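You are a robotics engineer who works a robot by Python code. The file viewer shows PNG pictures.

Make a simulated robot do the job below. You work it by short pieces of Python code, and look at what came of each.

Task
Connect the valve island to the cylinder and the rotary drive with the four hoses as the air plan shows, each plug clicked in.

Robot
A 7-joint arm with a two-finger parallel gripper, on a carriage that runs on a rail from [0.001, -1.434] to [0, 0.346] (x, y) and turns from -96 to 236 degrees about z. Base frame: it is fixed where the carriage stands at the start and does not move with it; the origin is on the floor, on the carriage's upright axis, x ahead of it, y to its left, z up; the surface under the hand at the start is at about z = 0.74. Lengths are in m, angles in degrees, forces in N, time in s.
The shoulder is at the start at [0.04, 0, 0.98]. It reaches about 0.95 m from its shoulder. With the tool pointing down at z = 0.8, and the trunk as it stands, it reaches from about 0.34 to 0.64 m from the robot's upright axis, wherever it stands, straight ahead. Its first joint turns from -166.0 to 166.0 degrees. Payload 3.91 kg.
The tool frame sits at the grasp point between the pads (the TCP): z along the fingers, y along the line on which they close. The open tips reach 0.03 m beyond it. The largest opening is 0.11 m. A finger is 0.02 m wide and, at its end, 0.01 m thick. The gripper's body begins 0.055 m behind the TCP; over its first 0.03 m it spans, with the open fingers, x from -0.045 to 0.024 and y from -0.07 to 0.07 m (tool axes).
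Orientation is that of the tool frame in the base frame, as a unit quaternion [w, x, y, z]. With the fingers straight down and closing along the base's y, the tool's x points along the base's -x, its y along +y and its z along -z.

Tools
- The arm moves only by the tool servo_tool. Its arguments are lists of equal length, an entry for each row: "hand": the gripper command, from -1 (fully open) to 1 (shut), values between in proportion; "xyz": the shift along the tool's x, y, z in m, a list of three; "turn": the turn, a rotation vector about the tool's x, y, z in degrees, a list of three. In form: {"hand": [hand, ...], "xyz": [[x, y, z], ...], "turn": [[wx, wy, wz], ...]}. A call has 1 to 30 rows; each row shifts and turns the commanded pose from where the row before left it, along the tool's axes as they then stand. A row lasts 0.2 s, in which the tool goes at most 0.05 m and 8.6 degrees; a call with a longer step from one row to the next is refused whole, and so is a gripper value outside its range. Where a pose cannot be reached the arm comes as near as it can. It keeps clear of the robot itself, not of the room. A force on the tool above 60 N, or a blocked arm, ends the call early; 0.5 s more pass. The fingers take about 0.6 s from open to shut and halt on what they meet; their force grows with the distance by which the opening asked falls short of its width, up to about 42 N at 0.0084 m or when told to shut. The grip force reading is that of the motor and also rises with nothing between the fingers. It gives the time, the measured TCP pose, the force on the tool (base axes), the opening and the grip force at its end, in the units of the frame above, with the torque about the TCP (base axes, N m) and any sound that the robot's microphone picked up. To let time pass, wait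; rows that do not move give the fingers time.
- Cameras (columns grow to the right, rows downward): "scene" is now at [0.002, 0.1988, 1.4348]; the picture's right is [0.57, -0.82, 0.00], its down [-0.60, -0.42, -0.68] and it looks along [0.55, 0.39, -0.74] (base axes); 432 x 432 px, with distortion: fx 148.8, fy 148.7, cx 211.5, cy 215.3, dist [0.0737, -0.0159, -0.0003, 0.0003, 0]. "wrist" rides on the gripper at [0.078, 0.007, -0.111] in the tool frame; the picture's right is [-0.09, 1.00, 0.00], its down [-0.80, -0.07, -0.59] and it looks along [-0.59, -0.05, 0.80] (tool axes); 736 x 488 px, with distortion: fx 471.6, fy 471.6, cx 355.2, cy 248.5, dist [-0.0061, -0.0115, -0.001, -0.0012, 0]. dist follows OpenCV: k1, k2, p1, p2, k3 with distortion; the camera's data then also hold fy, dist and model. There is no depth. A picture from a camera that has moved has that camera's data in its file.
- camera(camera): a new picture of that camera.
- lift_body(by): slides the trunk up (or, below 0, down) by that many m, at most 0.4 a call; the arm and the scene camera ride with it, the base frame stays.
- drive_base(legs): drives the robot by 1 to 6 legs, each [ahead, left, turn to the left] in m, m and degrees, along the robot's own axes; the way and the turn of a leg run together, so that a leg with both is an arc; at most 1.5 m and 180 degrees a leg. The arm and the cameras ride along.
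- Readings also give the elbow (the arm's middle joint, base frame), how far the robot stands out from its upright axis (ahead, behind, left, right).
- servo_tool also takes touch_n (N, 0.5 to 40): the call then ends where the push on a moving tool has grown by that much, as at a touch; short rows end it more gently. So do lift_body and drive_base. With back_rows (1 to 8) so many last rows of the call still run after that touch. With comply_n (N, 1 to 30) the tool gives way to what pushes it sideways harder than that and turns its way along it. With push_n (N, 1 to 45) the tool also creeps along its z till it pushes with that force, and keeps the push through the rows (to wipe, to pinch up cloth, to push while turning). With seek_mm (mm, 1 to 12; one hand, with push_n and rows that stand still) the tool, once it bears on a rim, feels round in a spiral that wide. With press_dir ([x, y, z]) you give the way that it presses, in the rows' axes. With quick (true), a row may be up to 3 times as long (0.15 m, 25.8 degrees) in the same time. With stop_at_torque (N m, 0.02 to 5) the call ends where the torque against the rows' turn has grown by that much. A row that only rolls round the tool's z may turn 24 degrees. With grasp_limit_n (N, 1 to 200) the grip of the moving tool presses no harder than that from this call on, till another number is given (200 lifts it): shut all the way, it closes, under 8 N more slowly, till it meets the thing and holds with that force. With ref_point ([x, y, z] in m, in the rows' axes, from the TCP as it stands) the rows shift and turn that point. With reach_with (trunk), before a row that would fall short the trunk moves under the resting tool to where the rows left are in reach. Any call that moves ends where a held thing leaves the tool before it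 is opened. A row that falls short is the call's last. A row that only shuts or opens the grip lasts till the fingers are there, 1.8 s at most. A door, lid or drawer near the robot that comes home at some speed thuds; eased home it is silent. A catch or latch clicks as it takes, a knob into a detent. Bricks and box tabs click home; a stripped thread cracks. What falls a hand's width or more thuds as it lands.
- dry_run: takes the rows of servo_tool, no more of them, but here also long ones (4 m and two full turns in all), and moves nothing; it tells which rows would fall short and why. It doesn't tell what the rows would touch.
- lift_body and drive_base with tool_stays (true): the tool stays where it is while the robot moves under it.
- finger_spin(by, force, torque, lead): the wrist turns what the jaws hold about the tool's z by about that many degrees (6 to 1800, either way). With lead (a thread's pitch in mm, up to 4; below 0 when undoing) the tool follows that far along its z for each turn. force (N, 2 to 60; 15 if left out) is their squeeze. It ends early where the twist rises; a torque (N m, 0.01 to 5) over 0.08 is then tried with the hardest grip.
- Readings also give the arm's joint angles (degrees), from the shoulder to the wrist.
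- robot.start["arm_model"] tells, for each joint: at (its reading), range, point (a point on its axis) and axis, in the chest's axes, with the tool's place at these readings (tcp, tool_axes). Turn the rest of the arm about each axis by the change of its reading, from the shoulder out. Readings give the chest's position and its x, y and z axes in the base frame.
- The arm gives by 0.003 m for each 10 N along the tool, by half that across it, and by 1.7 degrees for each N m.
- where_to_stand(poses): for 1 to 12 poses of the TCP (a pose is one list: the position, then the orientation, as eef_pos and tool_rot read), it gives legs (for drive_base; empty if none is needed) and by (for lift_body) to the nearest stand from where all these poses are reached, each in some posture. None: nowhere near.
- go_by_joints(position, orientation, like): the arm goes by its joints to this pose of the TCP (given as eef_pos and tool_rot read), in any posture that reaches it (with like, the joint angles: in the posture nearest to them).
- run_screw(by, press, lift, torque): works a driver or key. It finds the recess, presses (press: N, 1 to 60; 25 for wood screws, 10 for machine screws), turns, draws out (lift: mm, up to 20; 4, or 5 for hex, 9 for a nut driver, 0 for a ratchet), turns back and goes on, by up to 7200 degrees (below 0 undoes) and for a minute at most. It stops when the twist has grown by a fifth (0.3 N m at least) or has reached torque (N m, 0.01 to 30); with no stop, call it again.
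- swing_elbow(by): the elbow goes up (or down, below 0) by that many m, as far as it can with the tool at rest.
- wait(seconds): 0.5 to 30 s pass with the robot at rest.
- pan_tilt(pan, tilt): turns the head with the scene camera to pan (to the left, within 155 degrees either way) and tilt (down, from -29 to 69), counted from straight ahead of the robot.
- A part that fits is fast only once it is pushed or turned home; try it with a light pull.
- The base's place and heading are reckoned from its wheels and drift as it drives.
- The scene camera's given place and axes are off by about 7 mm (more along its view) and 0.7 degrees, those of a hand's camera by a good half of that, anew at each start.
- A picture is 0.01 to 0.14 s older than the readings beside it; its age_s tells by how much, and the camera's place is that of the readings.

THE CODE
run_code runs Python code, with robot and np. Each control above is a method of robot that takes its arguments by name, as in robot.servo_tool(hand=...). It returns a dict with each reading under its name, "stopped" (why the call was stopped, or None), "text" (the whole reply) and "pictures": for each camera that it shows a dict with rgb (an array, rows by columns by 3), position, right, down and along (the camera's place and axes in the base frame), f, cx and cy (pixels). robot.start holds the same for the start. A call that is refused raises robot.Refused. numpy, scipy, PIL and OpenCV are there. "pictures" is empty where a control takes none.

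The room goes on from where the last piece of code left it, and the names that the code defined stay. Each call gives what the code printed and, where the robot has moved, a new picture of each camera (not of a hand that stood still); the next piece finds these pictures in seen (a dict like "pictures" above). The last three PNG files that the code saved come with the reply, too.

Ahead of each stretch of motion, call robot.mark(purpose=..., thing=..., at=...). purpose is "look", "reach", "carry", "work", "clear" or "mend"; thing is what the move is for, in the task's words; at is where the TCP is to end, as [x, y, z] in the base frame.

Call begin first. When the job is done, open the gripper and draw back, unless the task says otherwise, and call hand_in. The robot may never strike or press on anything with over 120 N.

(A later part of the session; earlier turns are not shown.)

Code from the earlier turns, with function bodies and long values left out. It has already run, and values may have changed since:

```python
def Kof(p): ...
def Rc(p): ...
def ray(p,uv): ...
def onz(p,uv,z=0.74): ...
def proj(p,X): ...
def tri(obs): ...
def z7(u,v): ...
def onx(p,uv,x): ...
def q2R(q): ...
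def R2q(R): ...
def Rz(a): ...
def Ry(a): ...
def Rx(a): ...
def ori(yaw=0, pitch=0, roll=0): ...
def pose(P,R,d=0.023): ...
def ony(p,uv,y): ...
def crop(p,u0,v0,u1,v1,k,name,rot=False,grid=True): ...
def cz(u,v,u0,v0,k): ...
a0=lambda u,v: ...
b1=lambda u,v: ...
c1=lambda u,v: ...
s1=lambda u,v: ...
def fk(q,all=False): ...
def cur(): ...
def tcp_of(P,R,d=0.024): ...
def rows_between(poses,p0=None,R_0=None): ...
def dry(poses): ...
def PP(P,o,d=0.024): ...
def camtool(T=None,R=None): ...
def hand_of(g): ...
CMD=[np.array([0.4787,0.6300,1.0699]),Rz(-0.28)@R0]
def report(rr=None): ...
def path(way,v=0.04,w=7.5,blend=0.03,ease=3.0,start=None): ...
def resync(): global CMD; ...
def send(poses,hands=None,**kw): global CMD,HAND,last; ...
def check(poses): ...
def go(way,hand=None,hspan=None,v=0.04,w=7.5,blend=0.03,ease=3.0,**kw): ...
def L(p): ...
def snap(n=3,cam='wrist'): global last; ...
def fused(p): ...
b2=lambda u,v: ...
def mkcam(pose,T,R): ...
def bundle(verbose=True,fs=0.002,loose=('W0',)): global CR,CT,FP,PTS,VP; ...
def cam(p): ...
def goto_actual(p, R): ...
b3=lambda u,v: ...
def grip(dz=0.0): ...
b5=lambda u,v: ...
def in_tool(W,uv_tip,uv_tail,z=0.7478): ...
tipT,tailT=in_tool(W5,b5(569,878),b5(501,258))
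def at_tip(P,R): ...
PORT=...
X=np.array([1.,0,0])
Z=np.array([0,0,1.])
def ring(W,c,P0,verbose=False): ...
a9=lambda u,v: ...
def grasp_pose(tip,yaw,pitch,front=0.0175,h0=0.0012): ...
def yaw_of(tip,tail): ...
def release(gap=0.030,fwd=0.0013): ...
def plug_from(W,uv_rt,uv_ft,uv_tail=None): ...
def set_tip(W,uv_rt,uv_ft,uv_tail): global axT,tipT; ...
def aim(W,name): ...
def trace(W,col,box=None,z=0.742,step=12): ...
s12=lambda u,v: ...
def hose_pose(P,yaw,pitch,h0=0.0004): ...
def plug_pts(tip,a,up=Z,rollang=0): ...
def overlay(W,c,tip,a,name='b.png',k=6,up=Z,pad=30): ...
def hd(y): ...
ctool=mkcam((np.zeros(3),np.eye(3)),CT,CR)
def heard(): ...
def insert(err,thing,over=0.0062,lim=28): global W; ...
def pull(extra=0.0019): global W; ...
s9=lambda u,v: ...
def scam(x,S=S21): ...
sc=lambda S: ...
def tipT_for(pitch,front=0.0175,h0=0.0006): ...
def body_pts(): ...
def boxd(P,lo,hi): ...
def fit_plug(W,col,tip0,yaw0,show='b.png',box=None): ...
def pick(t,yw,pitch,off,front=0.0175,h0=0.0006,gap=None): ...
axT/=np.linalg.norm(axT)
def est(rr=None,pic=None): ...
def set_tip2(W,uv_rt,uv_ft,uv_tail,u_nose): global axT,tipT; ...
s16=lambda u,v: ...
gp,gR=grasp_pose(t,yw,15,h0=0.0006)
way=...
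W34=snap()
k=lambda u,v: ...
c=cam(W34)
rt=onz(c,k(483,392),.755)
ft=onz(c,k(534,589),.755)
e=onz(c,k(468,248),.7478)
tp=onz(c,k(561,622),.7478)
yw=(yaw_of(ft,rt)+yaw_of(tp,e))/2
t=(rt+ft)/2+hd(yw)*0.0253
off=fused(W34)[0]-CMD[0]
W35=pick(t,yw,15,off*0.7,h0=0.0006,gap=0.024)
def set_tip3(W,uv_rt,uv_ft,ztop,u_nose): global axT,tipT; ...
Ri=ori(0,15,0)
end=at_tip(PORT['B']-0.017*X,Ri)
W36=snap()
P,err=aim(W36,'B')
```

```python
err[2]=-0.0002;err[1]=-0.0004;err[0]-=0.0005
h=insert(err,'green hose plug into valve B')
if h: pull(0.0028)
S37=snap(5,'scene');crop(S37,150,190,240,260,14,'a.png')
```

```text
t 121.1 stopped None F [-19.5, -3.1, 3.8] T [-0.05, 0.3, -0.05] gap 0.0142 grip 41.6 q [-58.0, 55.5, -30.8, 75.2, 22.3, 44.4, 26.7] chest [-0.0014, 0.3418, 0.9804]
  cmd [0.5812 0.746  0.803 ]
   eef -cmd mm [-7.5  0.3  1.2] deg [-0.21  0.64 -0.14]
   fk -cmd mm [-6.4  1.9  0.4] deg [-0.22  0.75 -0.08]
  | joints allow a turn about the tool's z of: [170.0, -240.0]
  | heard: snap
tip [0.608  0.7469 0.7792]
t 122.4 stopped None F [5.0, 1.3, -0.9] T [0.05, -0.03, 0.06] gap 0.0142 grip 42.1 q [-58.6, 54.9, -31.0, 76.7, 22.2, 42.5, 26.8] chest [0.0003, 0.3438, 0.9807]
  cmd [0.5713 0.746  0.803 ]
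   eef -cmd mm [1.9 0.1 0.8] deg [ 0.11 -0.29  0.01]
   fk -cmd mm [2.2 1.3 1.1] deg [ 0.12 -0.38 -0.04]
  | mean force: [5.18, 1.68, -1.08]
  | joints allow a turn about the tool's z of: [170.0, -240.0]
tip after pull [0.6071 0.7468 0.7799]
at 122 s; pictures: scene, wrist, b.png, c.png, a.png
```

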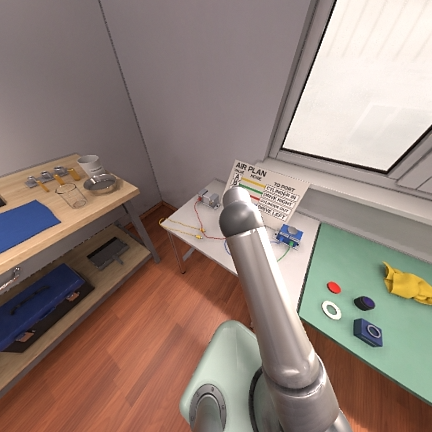

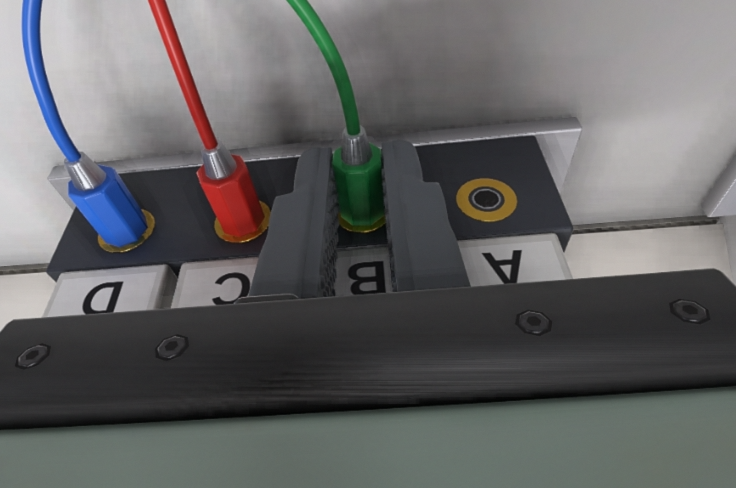

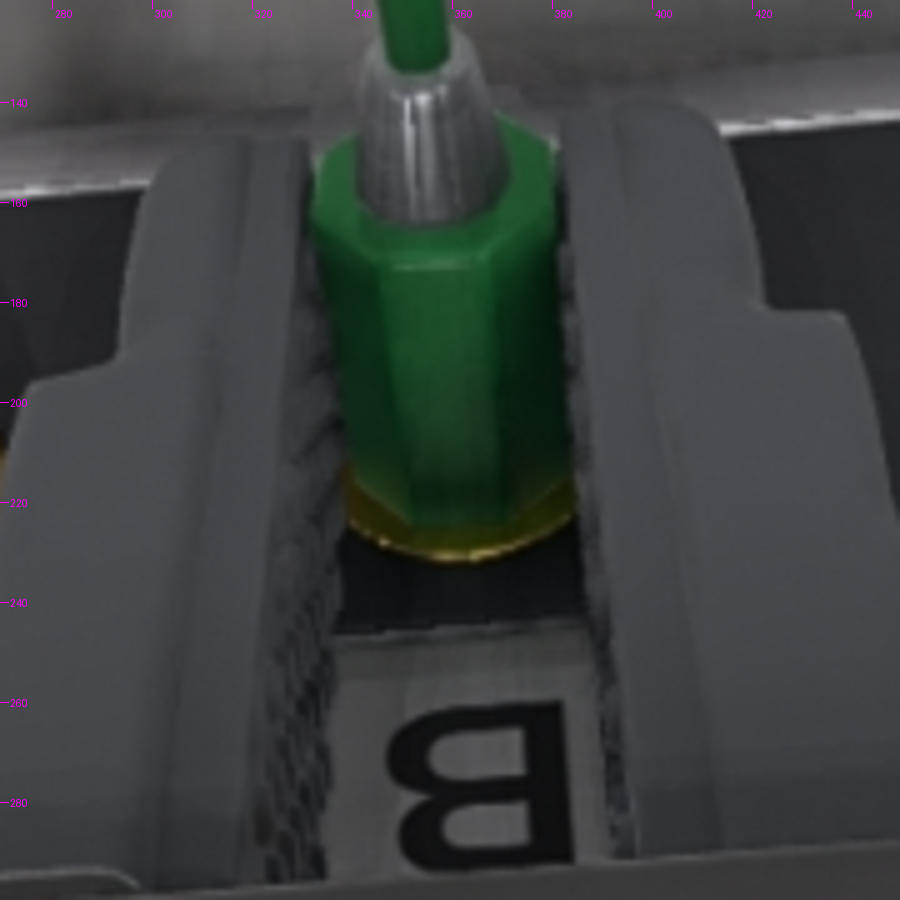

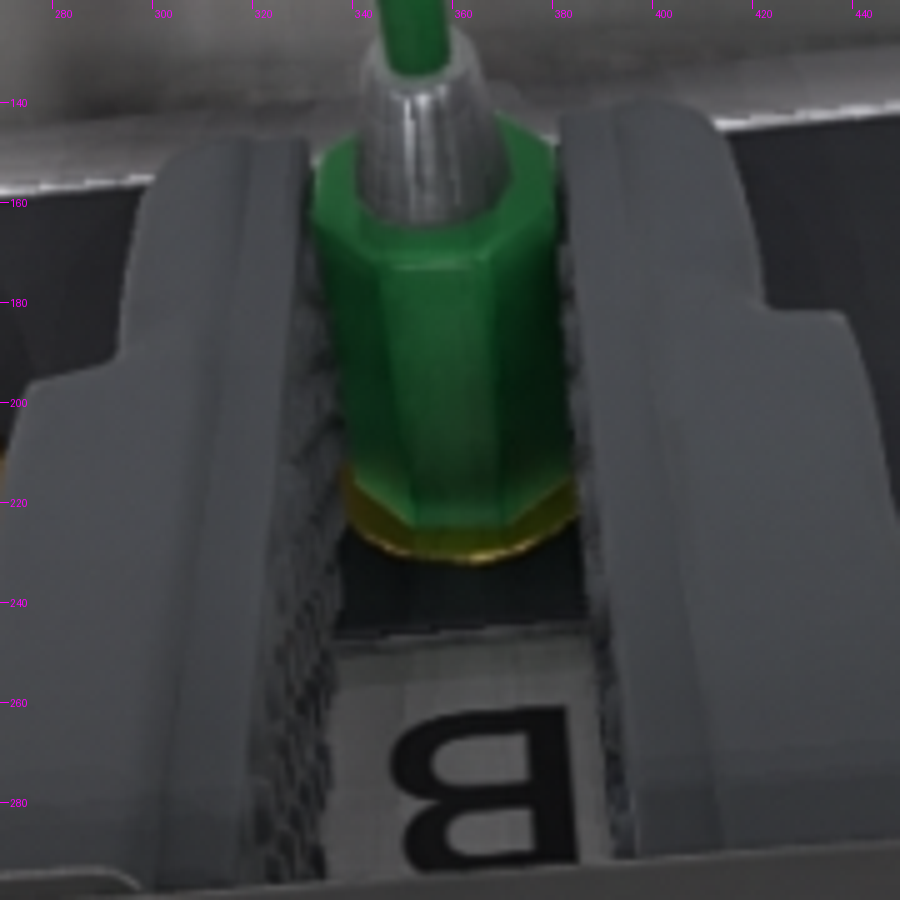

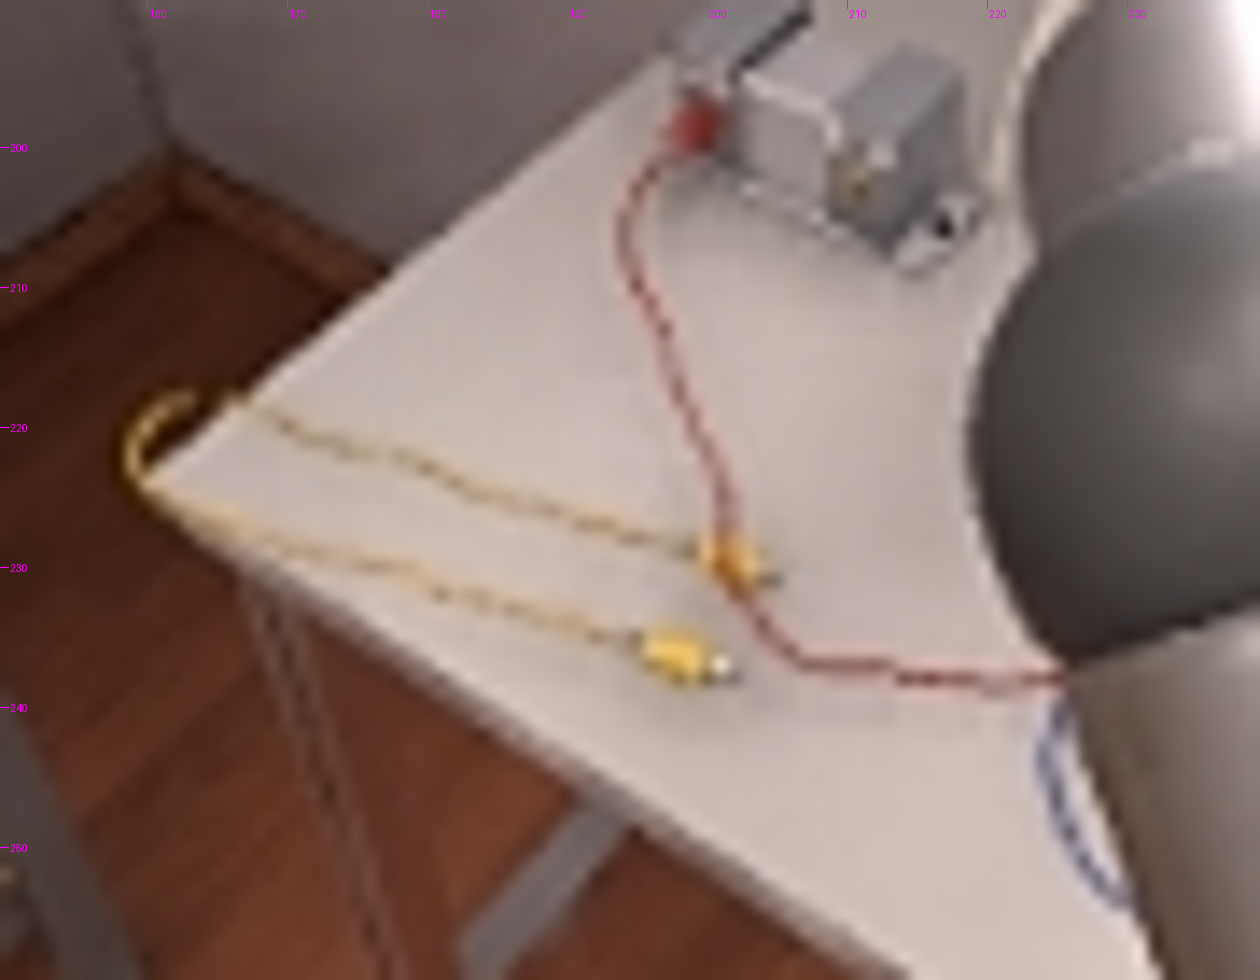

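```python
c=sc(S37);s14=lambda u,v: cz(u,v,150,190,14)
e=onz(c,s14(622,636),.7478);tp=onz(c,s14(737,675),.7478);ce=onz(c,s14(677,657),.7478);print(e,tp,ce,yaw_of(tp,e))
print('y1',onz(c,s14(733,562),.7478),onz(c,s14(680,548),.7478),onz(c,s14(778,578),.7478))
print('red',[onz(c,s14(*uv),z) for uv,z in[((690,420),.75),((724,500),.755),((728,560),.758),((760,625),.752),((805,663),.745),((930,680),.743)]])
yw=yaw_of(tp,e);t=ce+hd(yw)*0.0253
gp,gR=grasp_pose(t,yw,15,h0=0.0006)
way=[(CMD[0]+np.array([-0.018,0,0.04]),CMD[1]),(gp+np.array([0.035,-0.012,0.065]),ori(yw+15,15,0)),(gp+Z*0.03,gR)]
ck=check(path(way,v=0.035,blend=0.025)[0]);print(ck)
if 'every' in ck:
    robot.mark(purpose='clear',thing='green hose plug in valve B',at=L(way[0][0]))
    release(0.028,fwd=0.002)
    robot.mark(purpose='reach',thing='yellow hose plug',at=L(gp))
    go(way,v=0.035,blend=0.025)
    W38=snap();crop(W38,280,0,620,260,4,'a.png');overlay(W38,cam(W38),t,hd(yw),k=6)
```

```text
[0.353  0.8865 0.7478] [0.3648 0.8381 0.7478] [0.3578 0.8625 0.7478] -76.34157113660945
y1 [0.4077 0.873  0.7478] [0.4007 0.8951 0.7478] [0.4119 0.8531 0.7478]
red [array([0.4566, 0.9339, 0.75  ]), array([0.4269, 0.8922, 0.755 ]), array([0.4014, 0.8703, 0.758 ]), array([0.3867, 0.8432, 0.752 ]), array([0.3863, 0.8209, 0.745 ]), array([0.4096, 0.7768, 0.743 ])]
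every row is in reach
released gap 0.0284 [-0.1, -0.1, 0.4] []
t 126.7 stopped None F [0.1, 0.0, -0.1] T [-0.01, 0.01, 0.03] gap 0.0284 grip 0.1 q [-87.2, 65.4, -49.6, 67.6, 34.3, 73.8, 118.7] chest [-0.0, 0.3436, 0.9804]
  cmd [0.3555 0.8718 0.8022]
   eef -cmd mm [-0.   2.1  0.3] deg [ 0.14 -0.21 -0.44]
   fk -cmd mm [0.3 2.  0.1] deg [ 0.03 -0.17 -0.36]
  | joints allow a turn about the tool's z of: [60.0, -330.0]
at 127 s; pictures: scene, wrist, a.png, b.png
```

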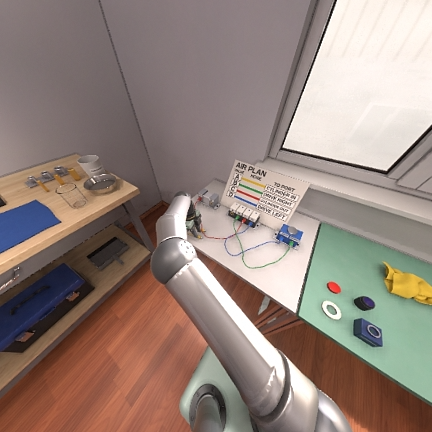

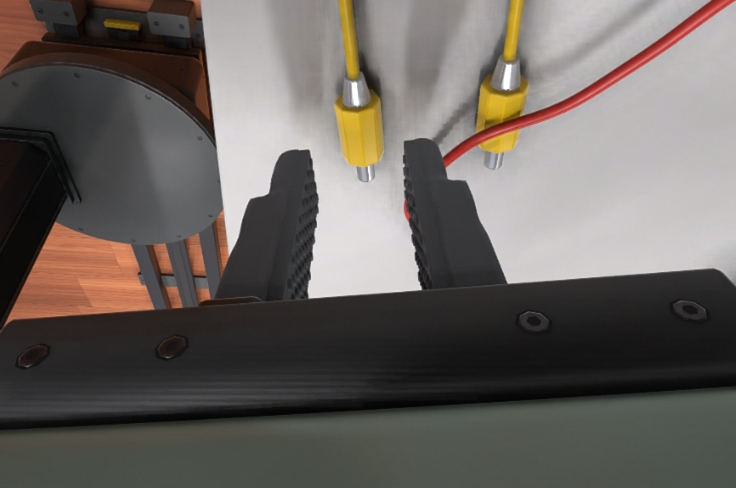

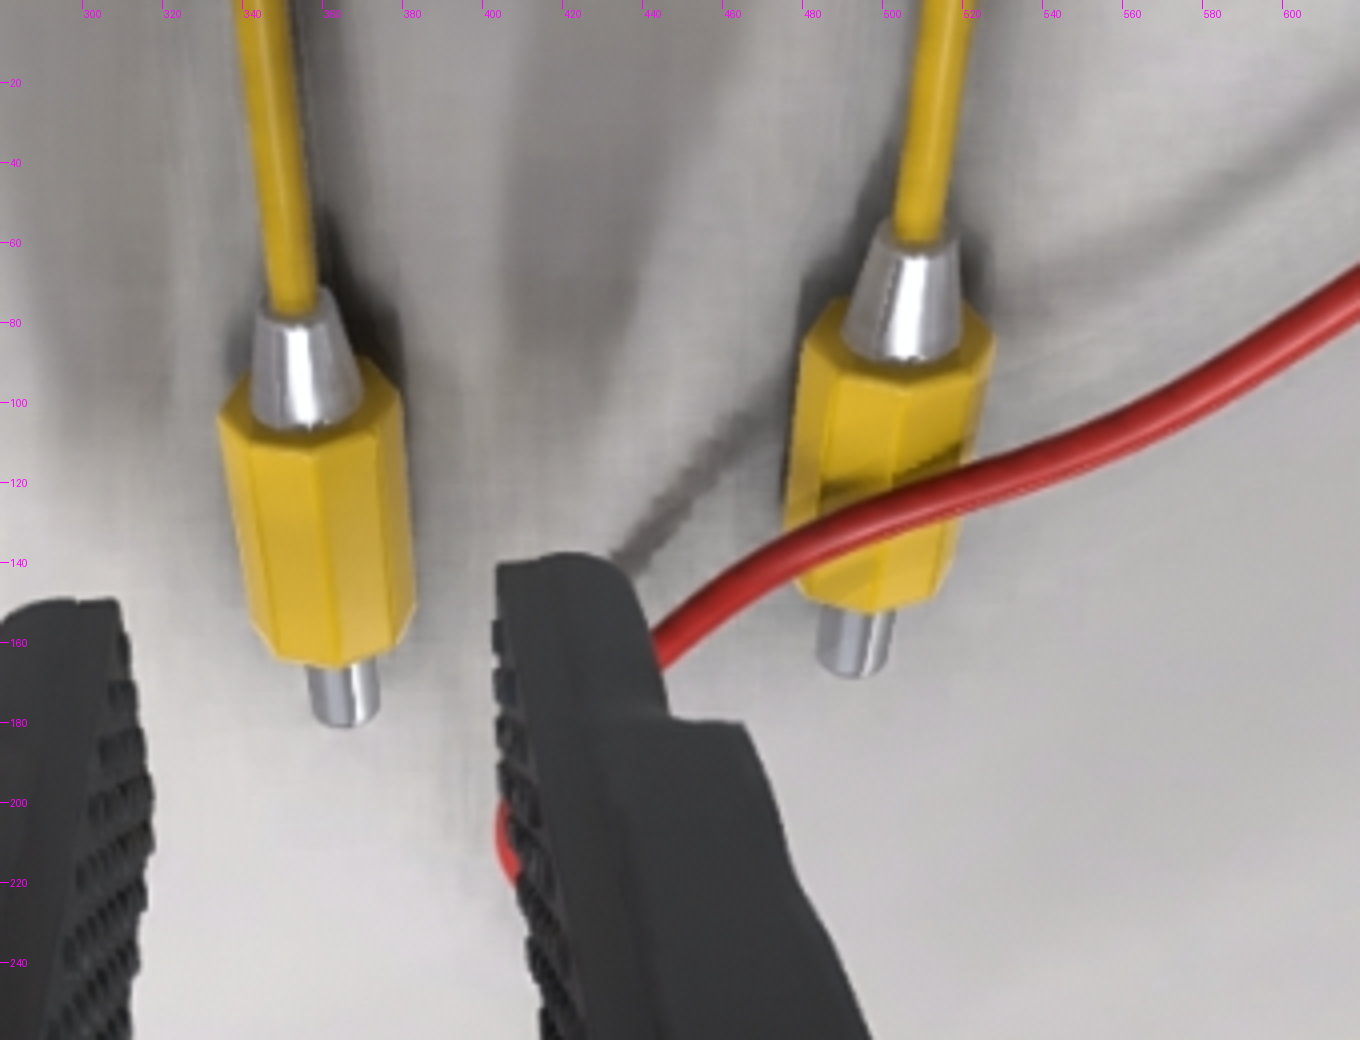

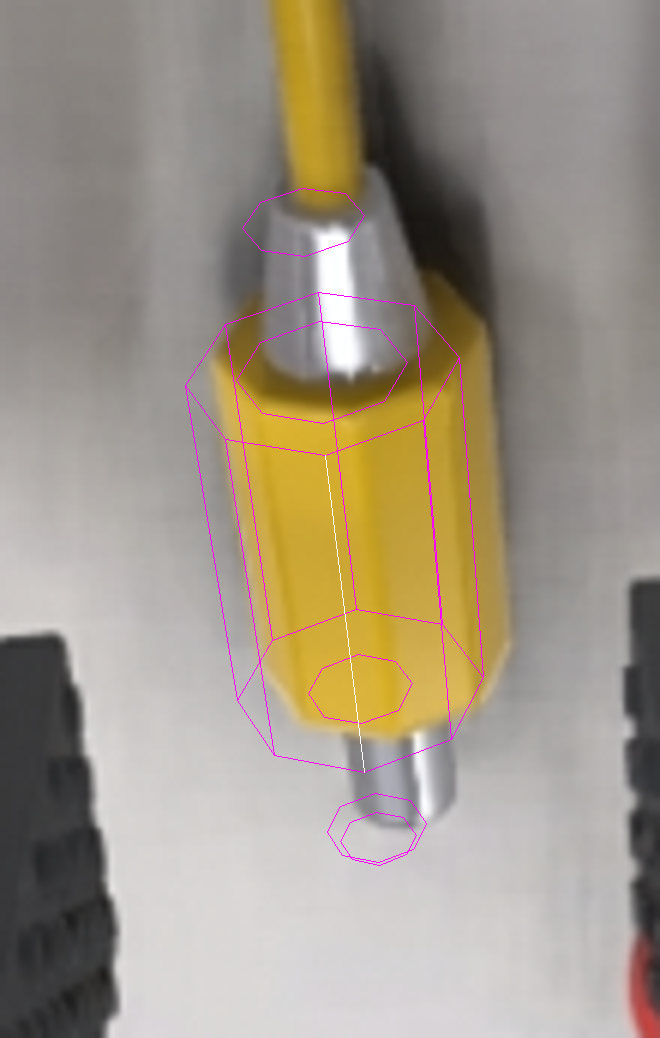

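```python
k=lambda u,v: cz(u,v,280,0,4)
t,yw=plug_from(W38,k(313,449),k(336,668),k(294,298))
y1t,y1y=plug_from(W38,k(902,386),k(868,612),k(919,230))
off=fused(W38)[0]-CMD[0];print(off)
W39=pick(t,yw,15,off*0.7,h0=0.0006,gap=0.025)
```

```text
len 0.024187171799643484 tip [0.3649 0.8408 0.7478] yaw -76.33711852730139 -76.64180244301906
len 0.023845357578437115 tip [0.4128 0.853  0.7478] yaw -76.57473083005331 -75.36714574503016
[0.0002 0.0021 0.0002]
t 129.1 stopped None F [0.6, -0.6, 0.0] T [0.03, 0.0, 0.03] gap 0.0144 grip 41.9 q [-86.4, 67.9, -48.3, 67.1, 35.1, 71.6, 119.0] chest [-0.0, 0.3437, 0.9804]
  cmd [0.3566 0.8733 0.772 ]
   eef -cmd mm [2.6 2.  0.7] deg [ 0.14 -0.21 -0.45]
   fk -cmd mm [1.3 1.3 0.5] deg [-0.01 -0.2  -0.41]
  | mean force: [0.22, 0.09, 0.08]
  | joints allow a turn about the tool's z of: [60.0, -330.0]
low corner 0.7412422722045791 tipT pred [-26.9833  -1.4766  33.1228]
at 129 s; pictures: scene, wrist, b.png
```

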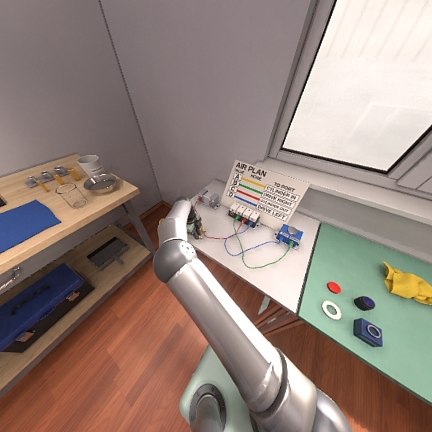

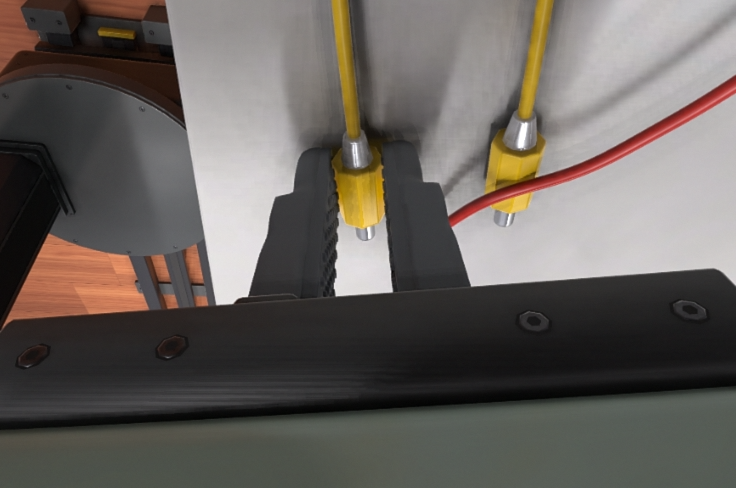

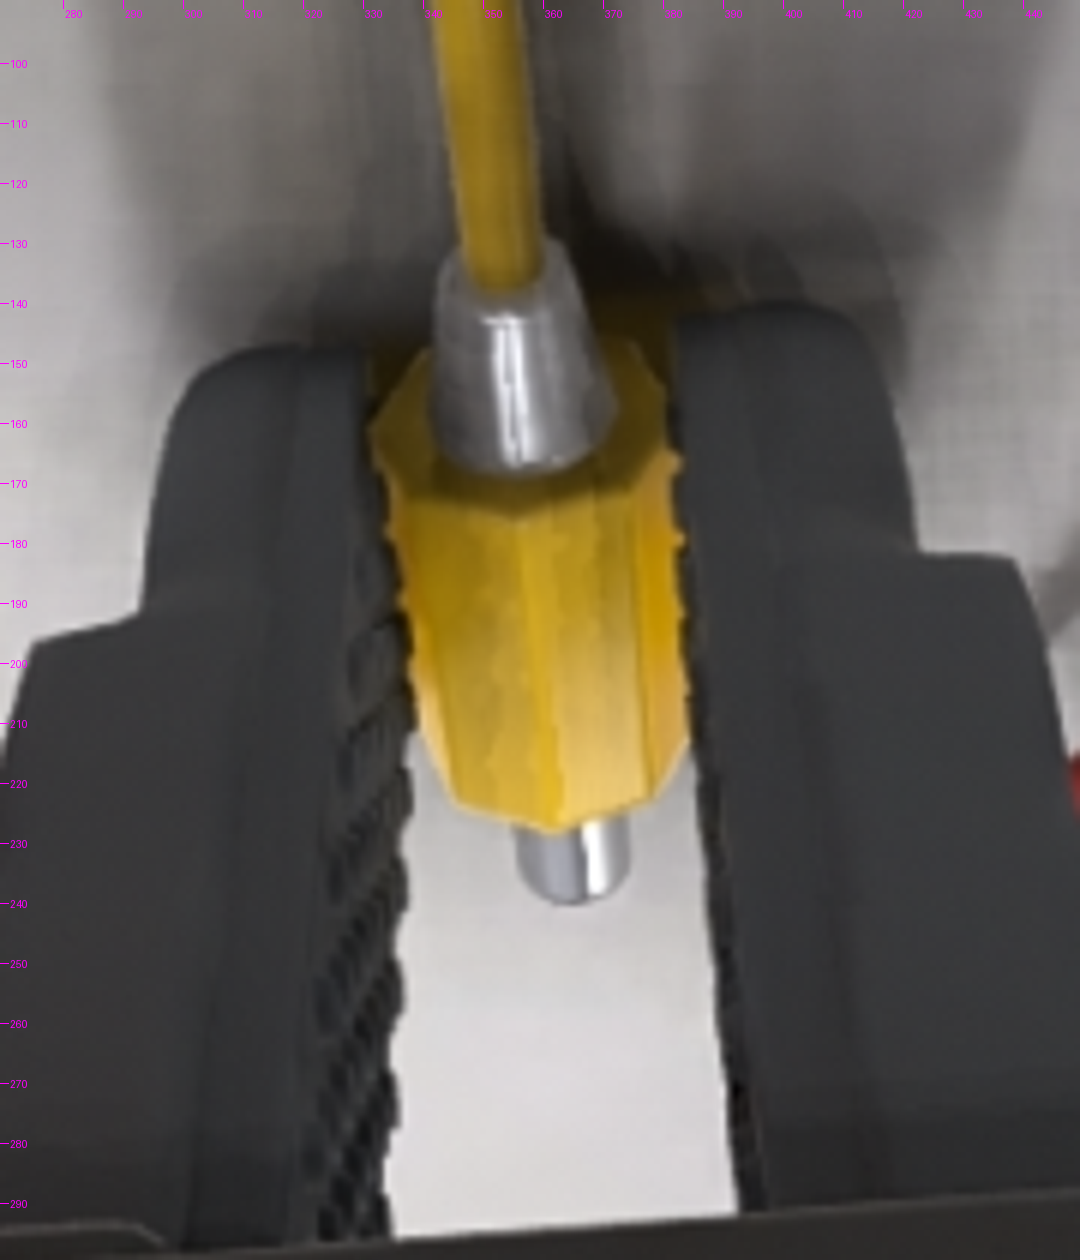

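```python
set_tip3(W39,b5(518,520),b5(555,836),.7556,b5(573,870)[0])
OFF=np.array([-0.0005,0.0005,0])
Ri=ori(0,15,0);end=at_tip(PORT['A']-0.02*X,Ri)
robot.mark(purpose='carry',thing='yellow hose plug to valve A',at=L(end[0]))
go([(CMD[0]+np.array([0.002,-0.012,0.034]),CMD[1]),(np.array([0.395,0.79,0.818]),ori(-48,15,0)),(np.array([0.48,0.785,0.812]),ori(-10,15,0)),end],v=0.025,w=6.5,blend=0.025)
W40=snap();P,err=aim(W40,'A');crop(W40,200,100,600,310,4,'b.png')
S40=snap(5,'scene');crop(S40,150,190,240,260,14,'a.png')
```

```text
len 0.02397718875250593
tipT [-28.0507  -0.1804  33.4124] [-0.9659 -0.0009  0.259 ]
t 132.9 stopped None F [0.7, -0.6, -1.0] T [0.0, 0.02, -0.01] gap 0.0144 grip 42.0 q [-63.3, 55.6, -31.3, 75.2, 21.1, 44.4, 32.8] chest [0.0001, 0.3437, 0.9803]
  cmd [0.5398 0.7881 0.8038]
   eef -cmd mm [-0.9  2.  -0.4] deg [ 0.26  0.05 -0.2 ]
   fk -cmd mm [0.1 1.7 0.5] deg [ 0.11  0.02 -0.31]
  | joints allow a turn about the tool's z of: [160.0, -250.0]
ring [0.595  0.7889 0.7782] r [ 5.9353 10.0646] n 96 med 0.02
tip [0.5752 0.7894 0.7791] axis [ 1.     -0.0054 -0.0006] err mm [19.7909 -0.4407 -0.9311]
at 133 s; pictures: scene, wrist, b.png, a.png
```

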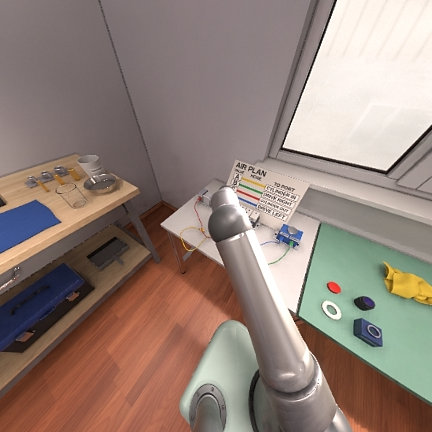

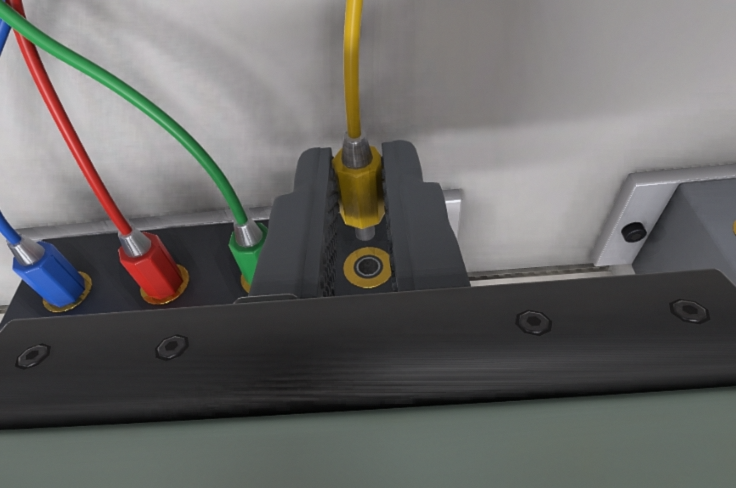

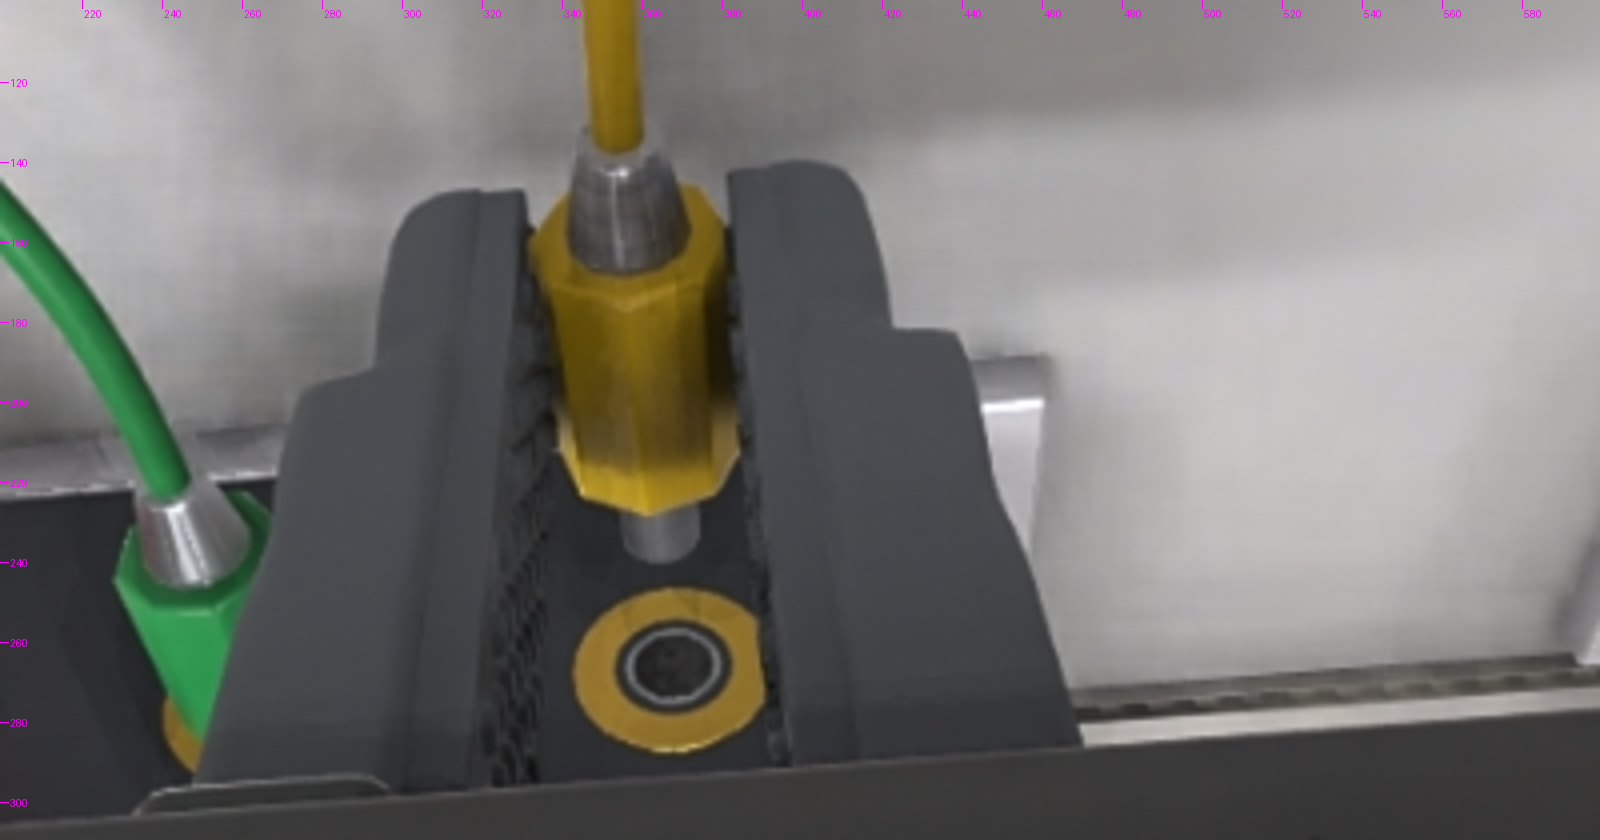

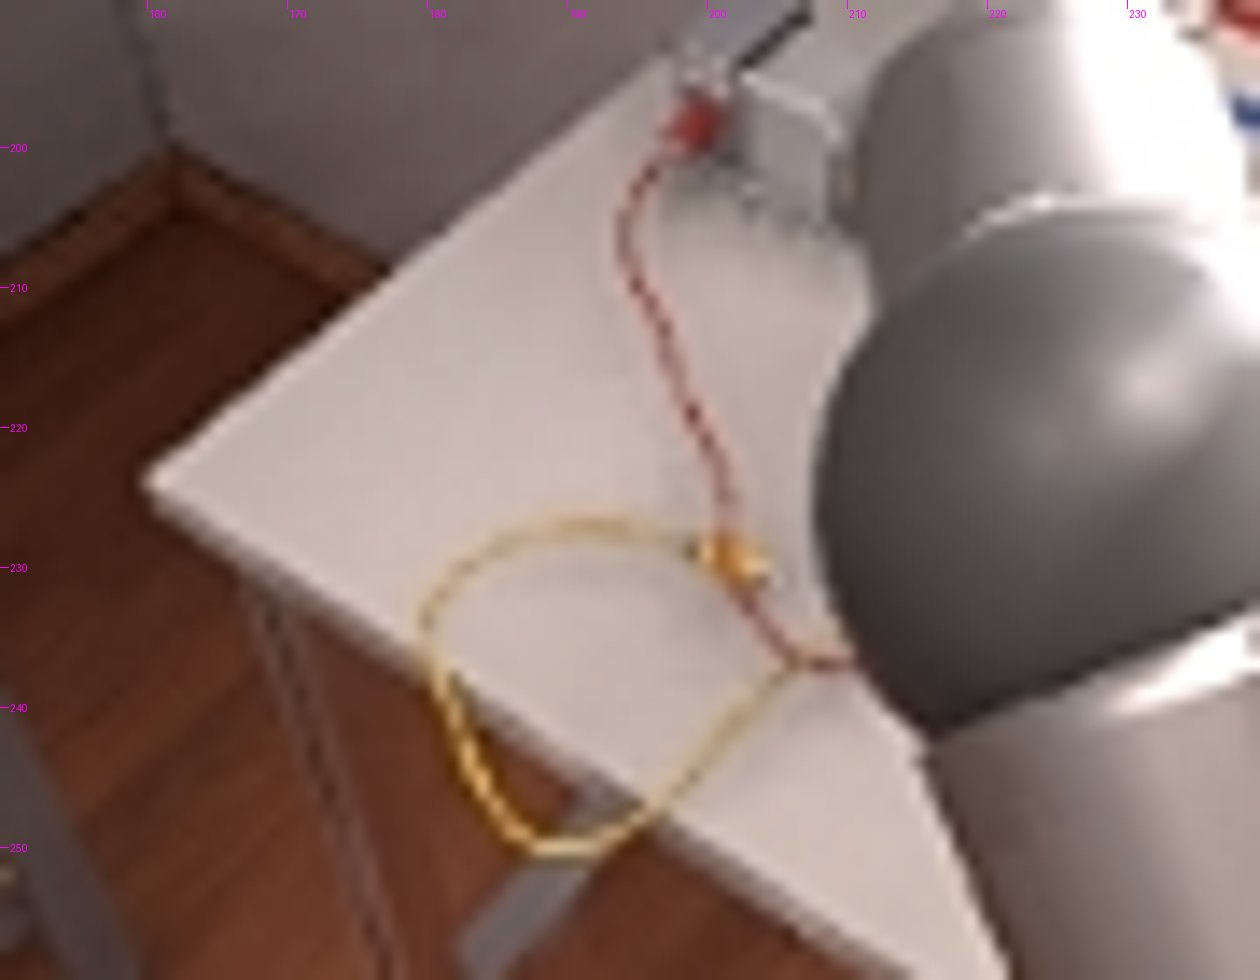

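```python
err[2]=-0.0004;err[1]=-0.0003;err[0]-=0.0007
h=insert(err,'yellow hose plug into valve A')
if h: pull(0.0028)
S41=snap(5,'scene');crop(S41,170,205,225,255,20,'a.png')
```

```text
t 136.5 stopped None F [-16.9, -2.2, 3.2] T [-0.04, 0.25, -0.03] gap 0.0144 grip 42.2 q [-58.8, 59.1, -30.3, 67.0, 21.1, 48.8, 31.7] chest [0.0003, 0.3425, 0.9812]
  cmd [0.5788 0.7878 0.8034]
   eef -cmd mm [-6.4  3.3  1.3] deg [-0.07  0.75 -0.36]
   fk -cmd mm [-5.1  1.6  1.7] deg [-0.03  0.78 -0.27]
  | joints allow a turn about the tool's z of: [160.0, -240.0]
  | heard: snap
tip [0.6083 0.7896 0.7794]
t 137.8 stopped None F [4.4, 3.3, -1.1] T [0.07, 0.0, 0.1] gap 0.0144 grip 41.3 q [-59.4, 58.4, -30.4, 68.6, 21.0, 47.0, 31.7] chest [-0.0005, 0.3426, 0.9806]
  cmd [0.57   0.7878 0.8034]
   eef -cmd mm [2.  3.  0.9] deg [ 0.48 -0.17 -0.17]
   fk -cmd mm [1.8 1.7 1.8] deg [ 0.4  -0.16 -0.12]
  | mean force: [4.4, 3.27, -2.19]
  | joints allow a turn about the tool's z of: [160.0, -240.0]
tip after pull [0.6076 0.7898 0.7797]
at 138 s; pictures: scene, wrist, b.png, c.png, a.png
```

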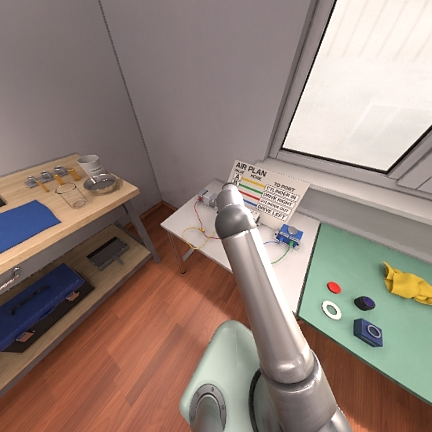

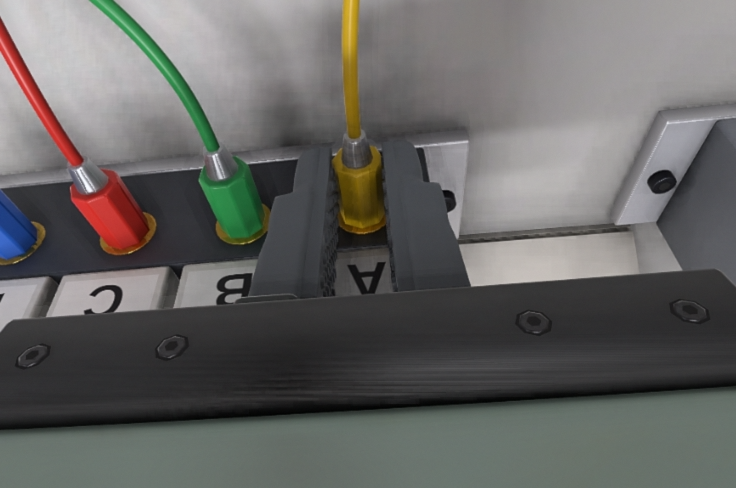

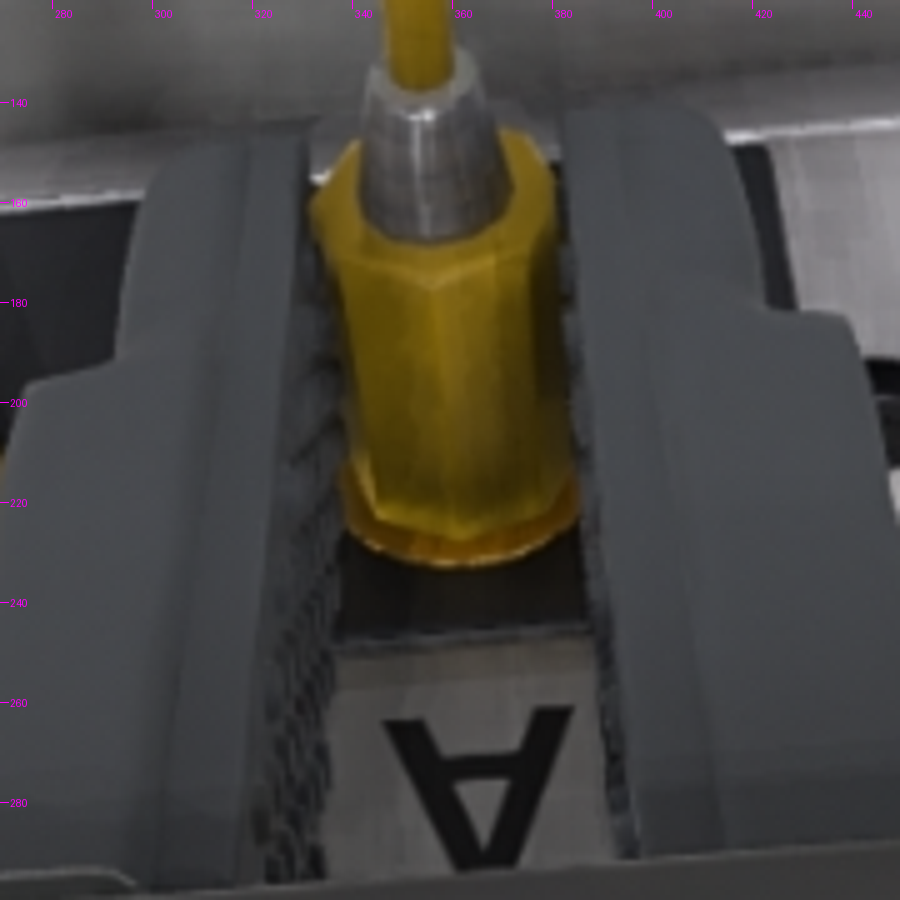

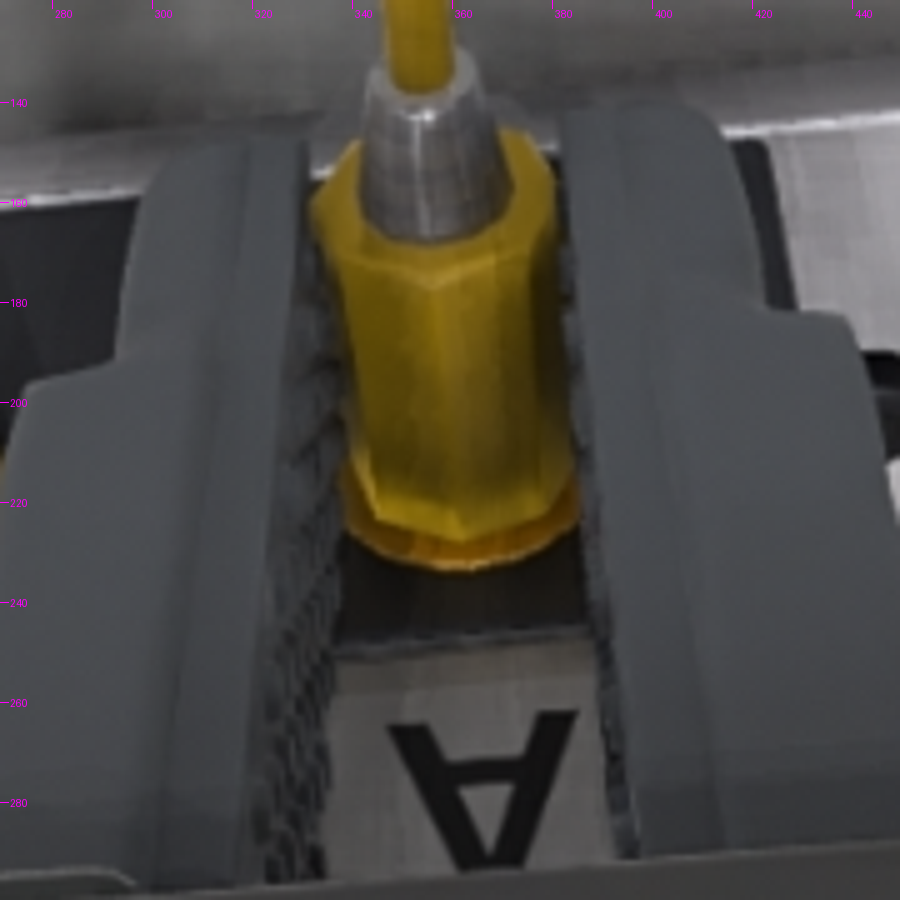

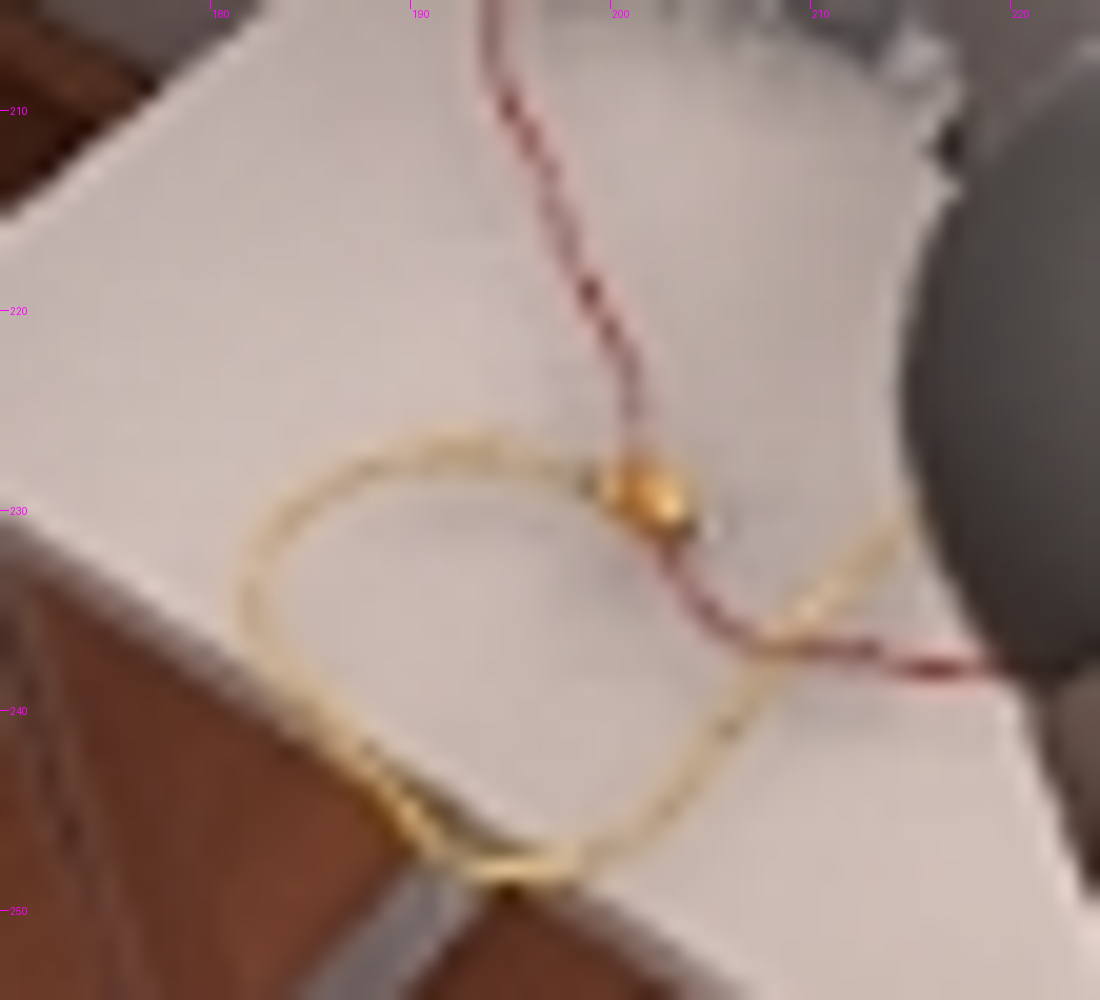

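```python
t=y1t.copy();yw=-77
gp,gR=grasp_pose(t,yw,15,h0=0.0006)
pre=gp-hd(yw)*0.022+Z*0.028
way=[(CMD[0]+np.array([-0.018,0,0.04]),CMD[1]),(pre+np.array([0.03,-0.02,0.035]),ori(yw+15,15,0)),(pre,gR)]
ck=check(path(way+[(pre-Z*0.028,gR)],v=0.035,blend=0.025)[0]);print(ck)
if 'every' in ck:
    robot.mark(purpose='clear',thing='yellow hose plug in valve A',at=L(way[0][0]))
    release(0.028,fwd=0.002)
    robot.mark(purpose='reach',thing='second yellow hose plug',at=L(gp))
    go(way,v=0.035,blend=0.025)
    W42=snap();crop(W42,230,20,530,280,4,'a.png');overlay(W42,cam(W42),t,hd(yw),k=6)
```

```text
every row is in reach
released gap 0.0284 [-0.1, -0.4, 0.2] []
t 142.1 stopped None F [0.0, -0.8, -0.1] T [0.03, -0.03, -0.03] gap 0.0284 grip 0.0 q [-76.9, 72.2, -45.8, 46.5, 32.3, 82.1, 123.5] chest [-0.0008, 0.3424, 0.9803]
  cmd [0.4    0.9085 0.8002]
   eef -cmd mm [0.6 1.  1.1] deg [ 0.12 -0.07  0.04]
   fk -cmd mm [0.4 1.5 1.1] deg [ 0.2  -0.06  0.08]
  | joints allow a turn about the tool's z of: [50.0, -320.0]
at 142 s; pictures: scene, wrist, a.png, b.png
```

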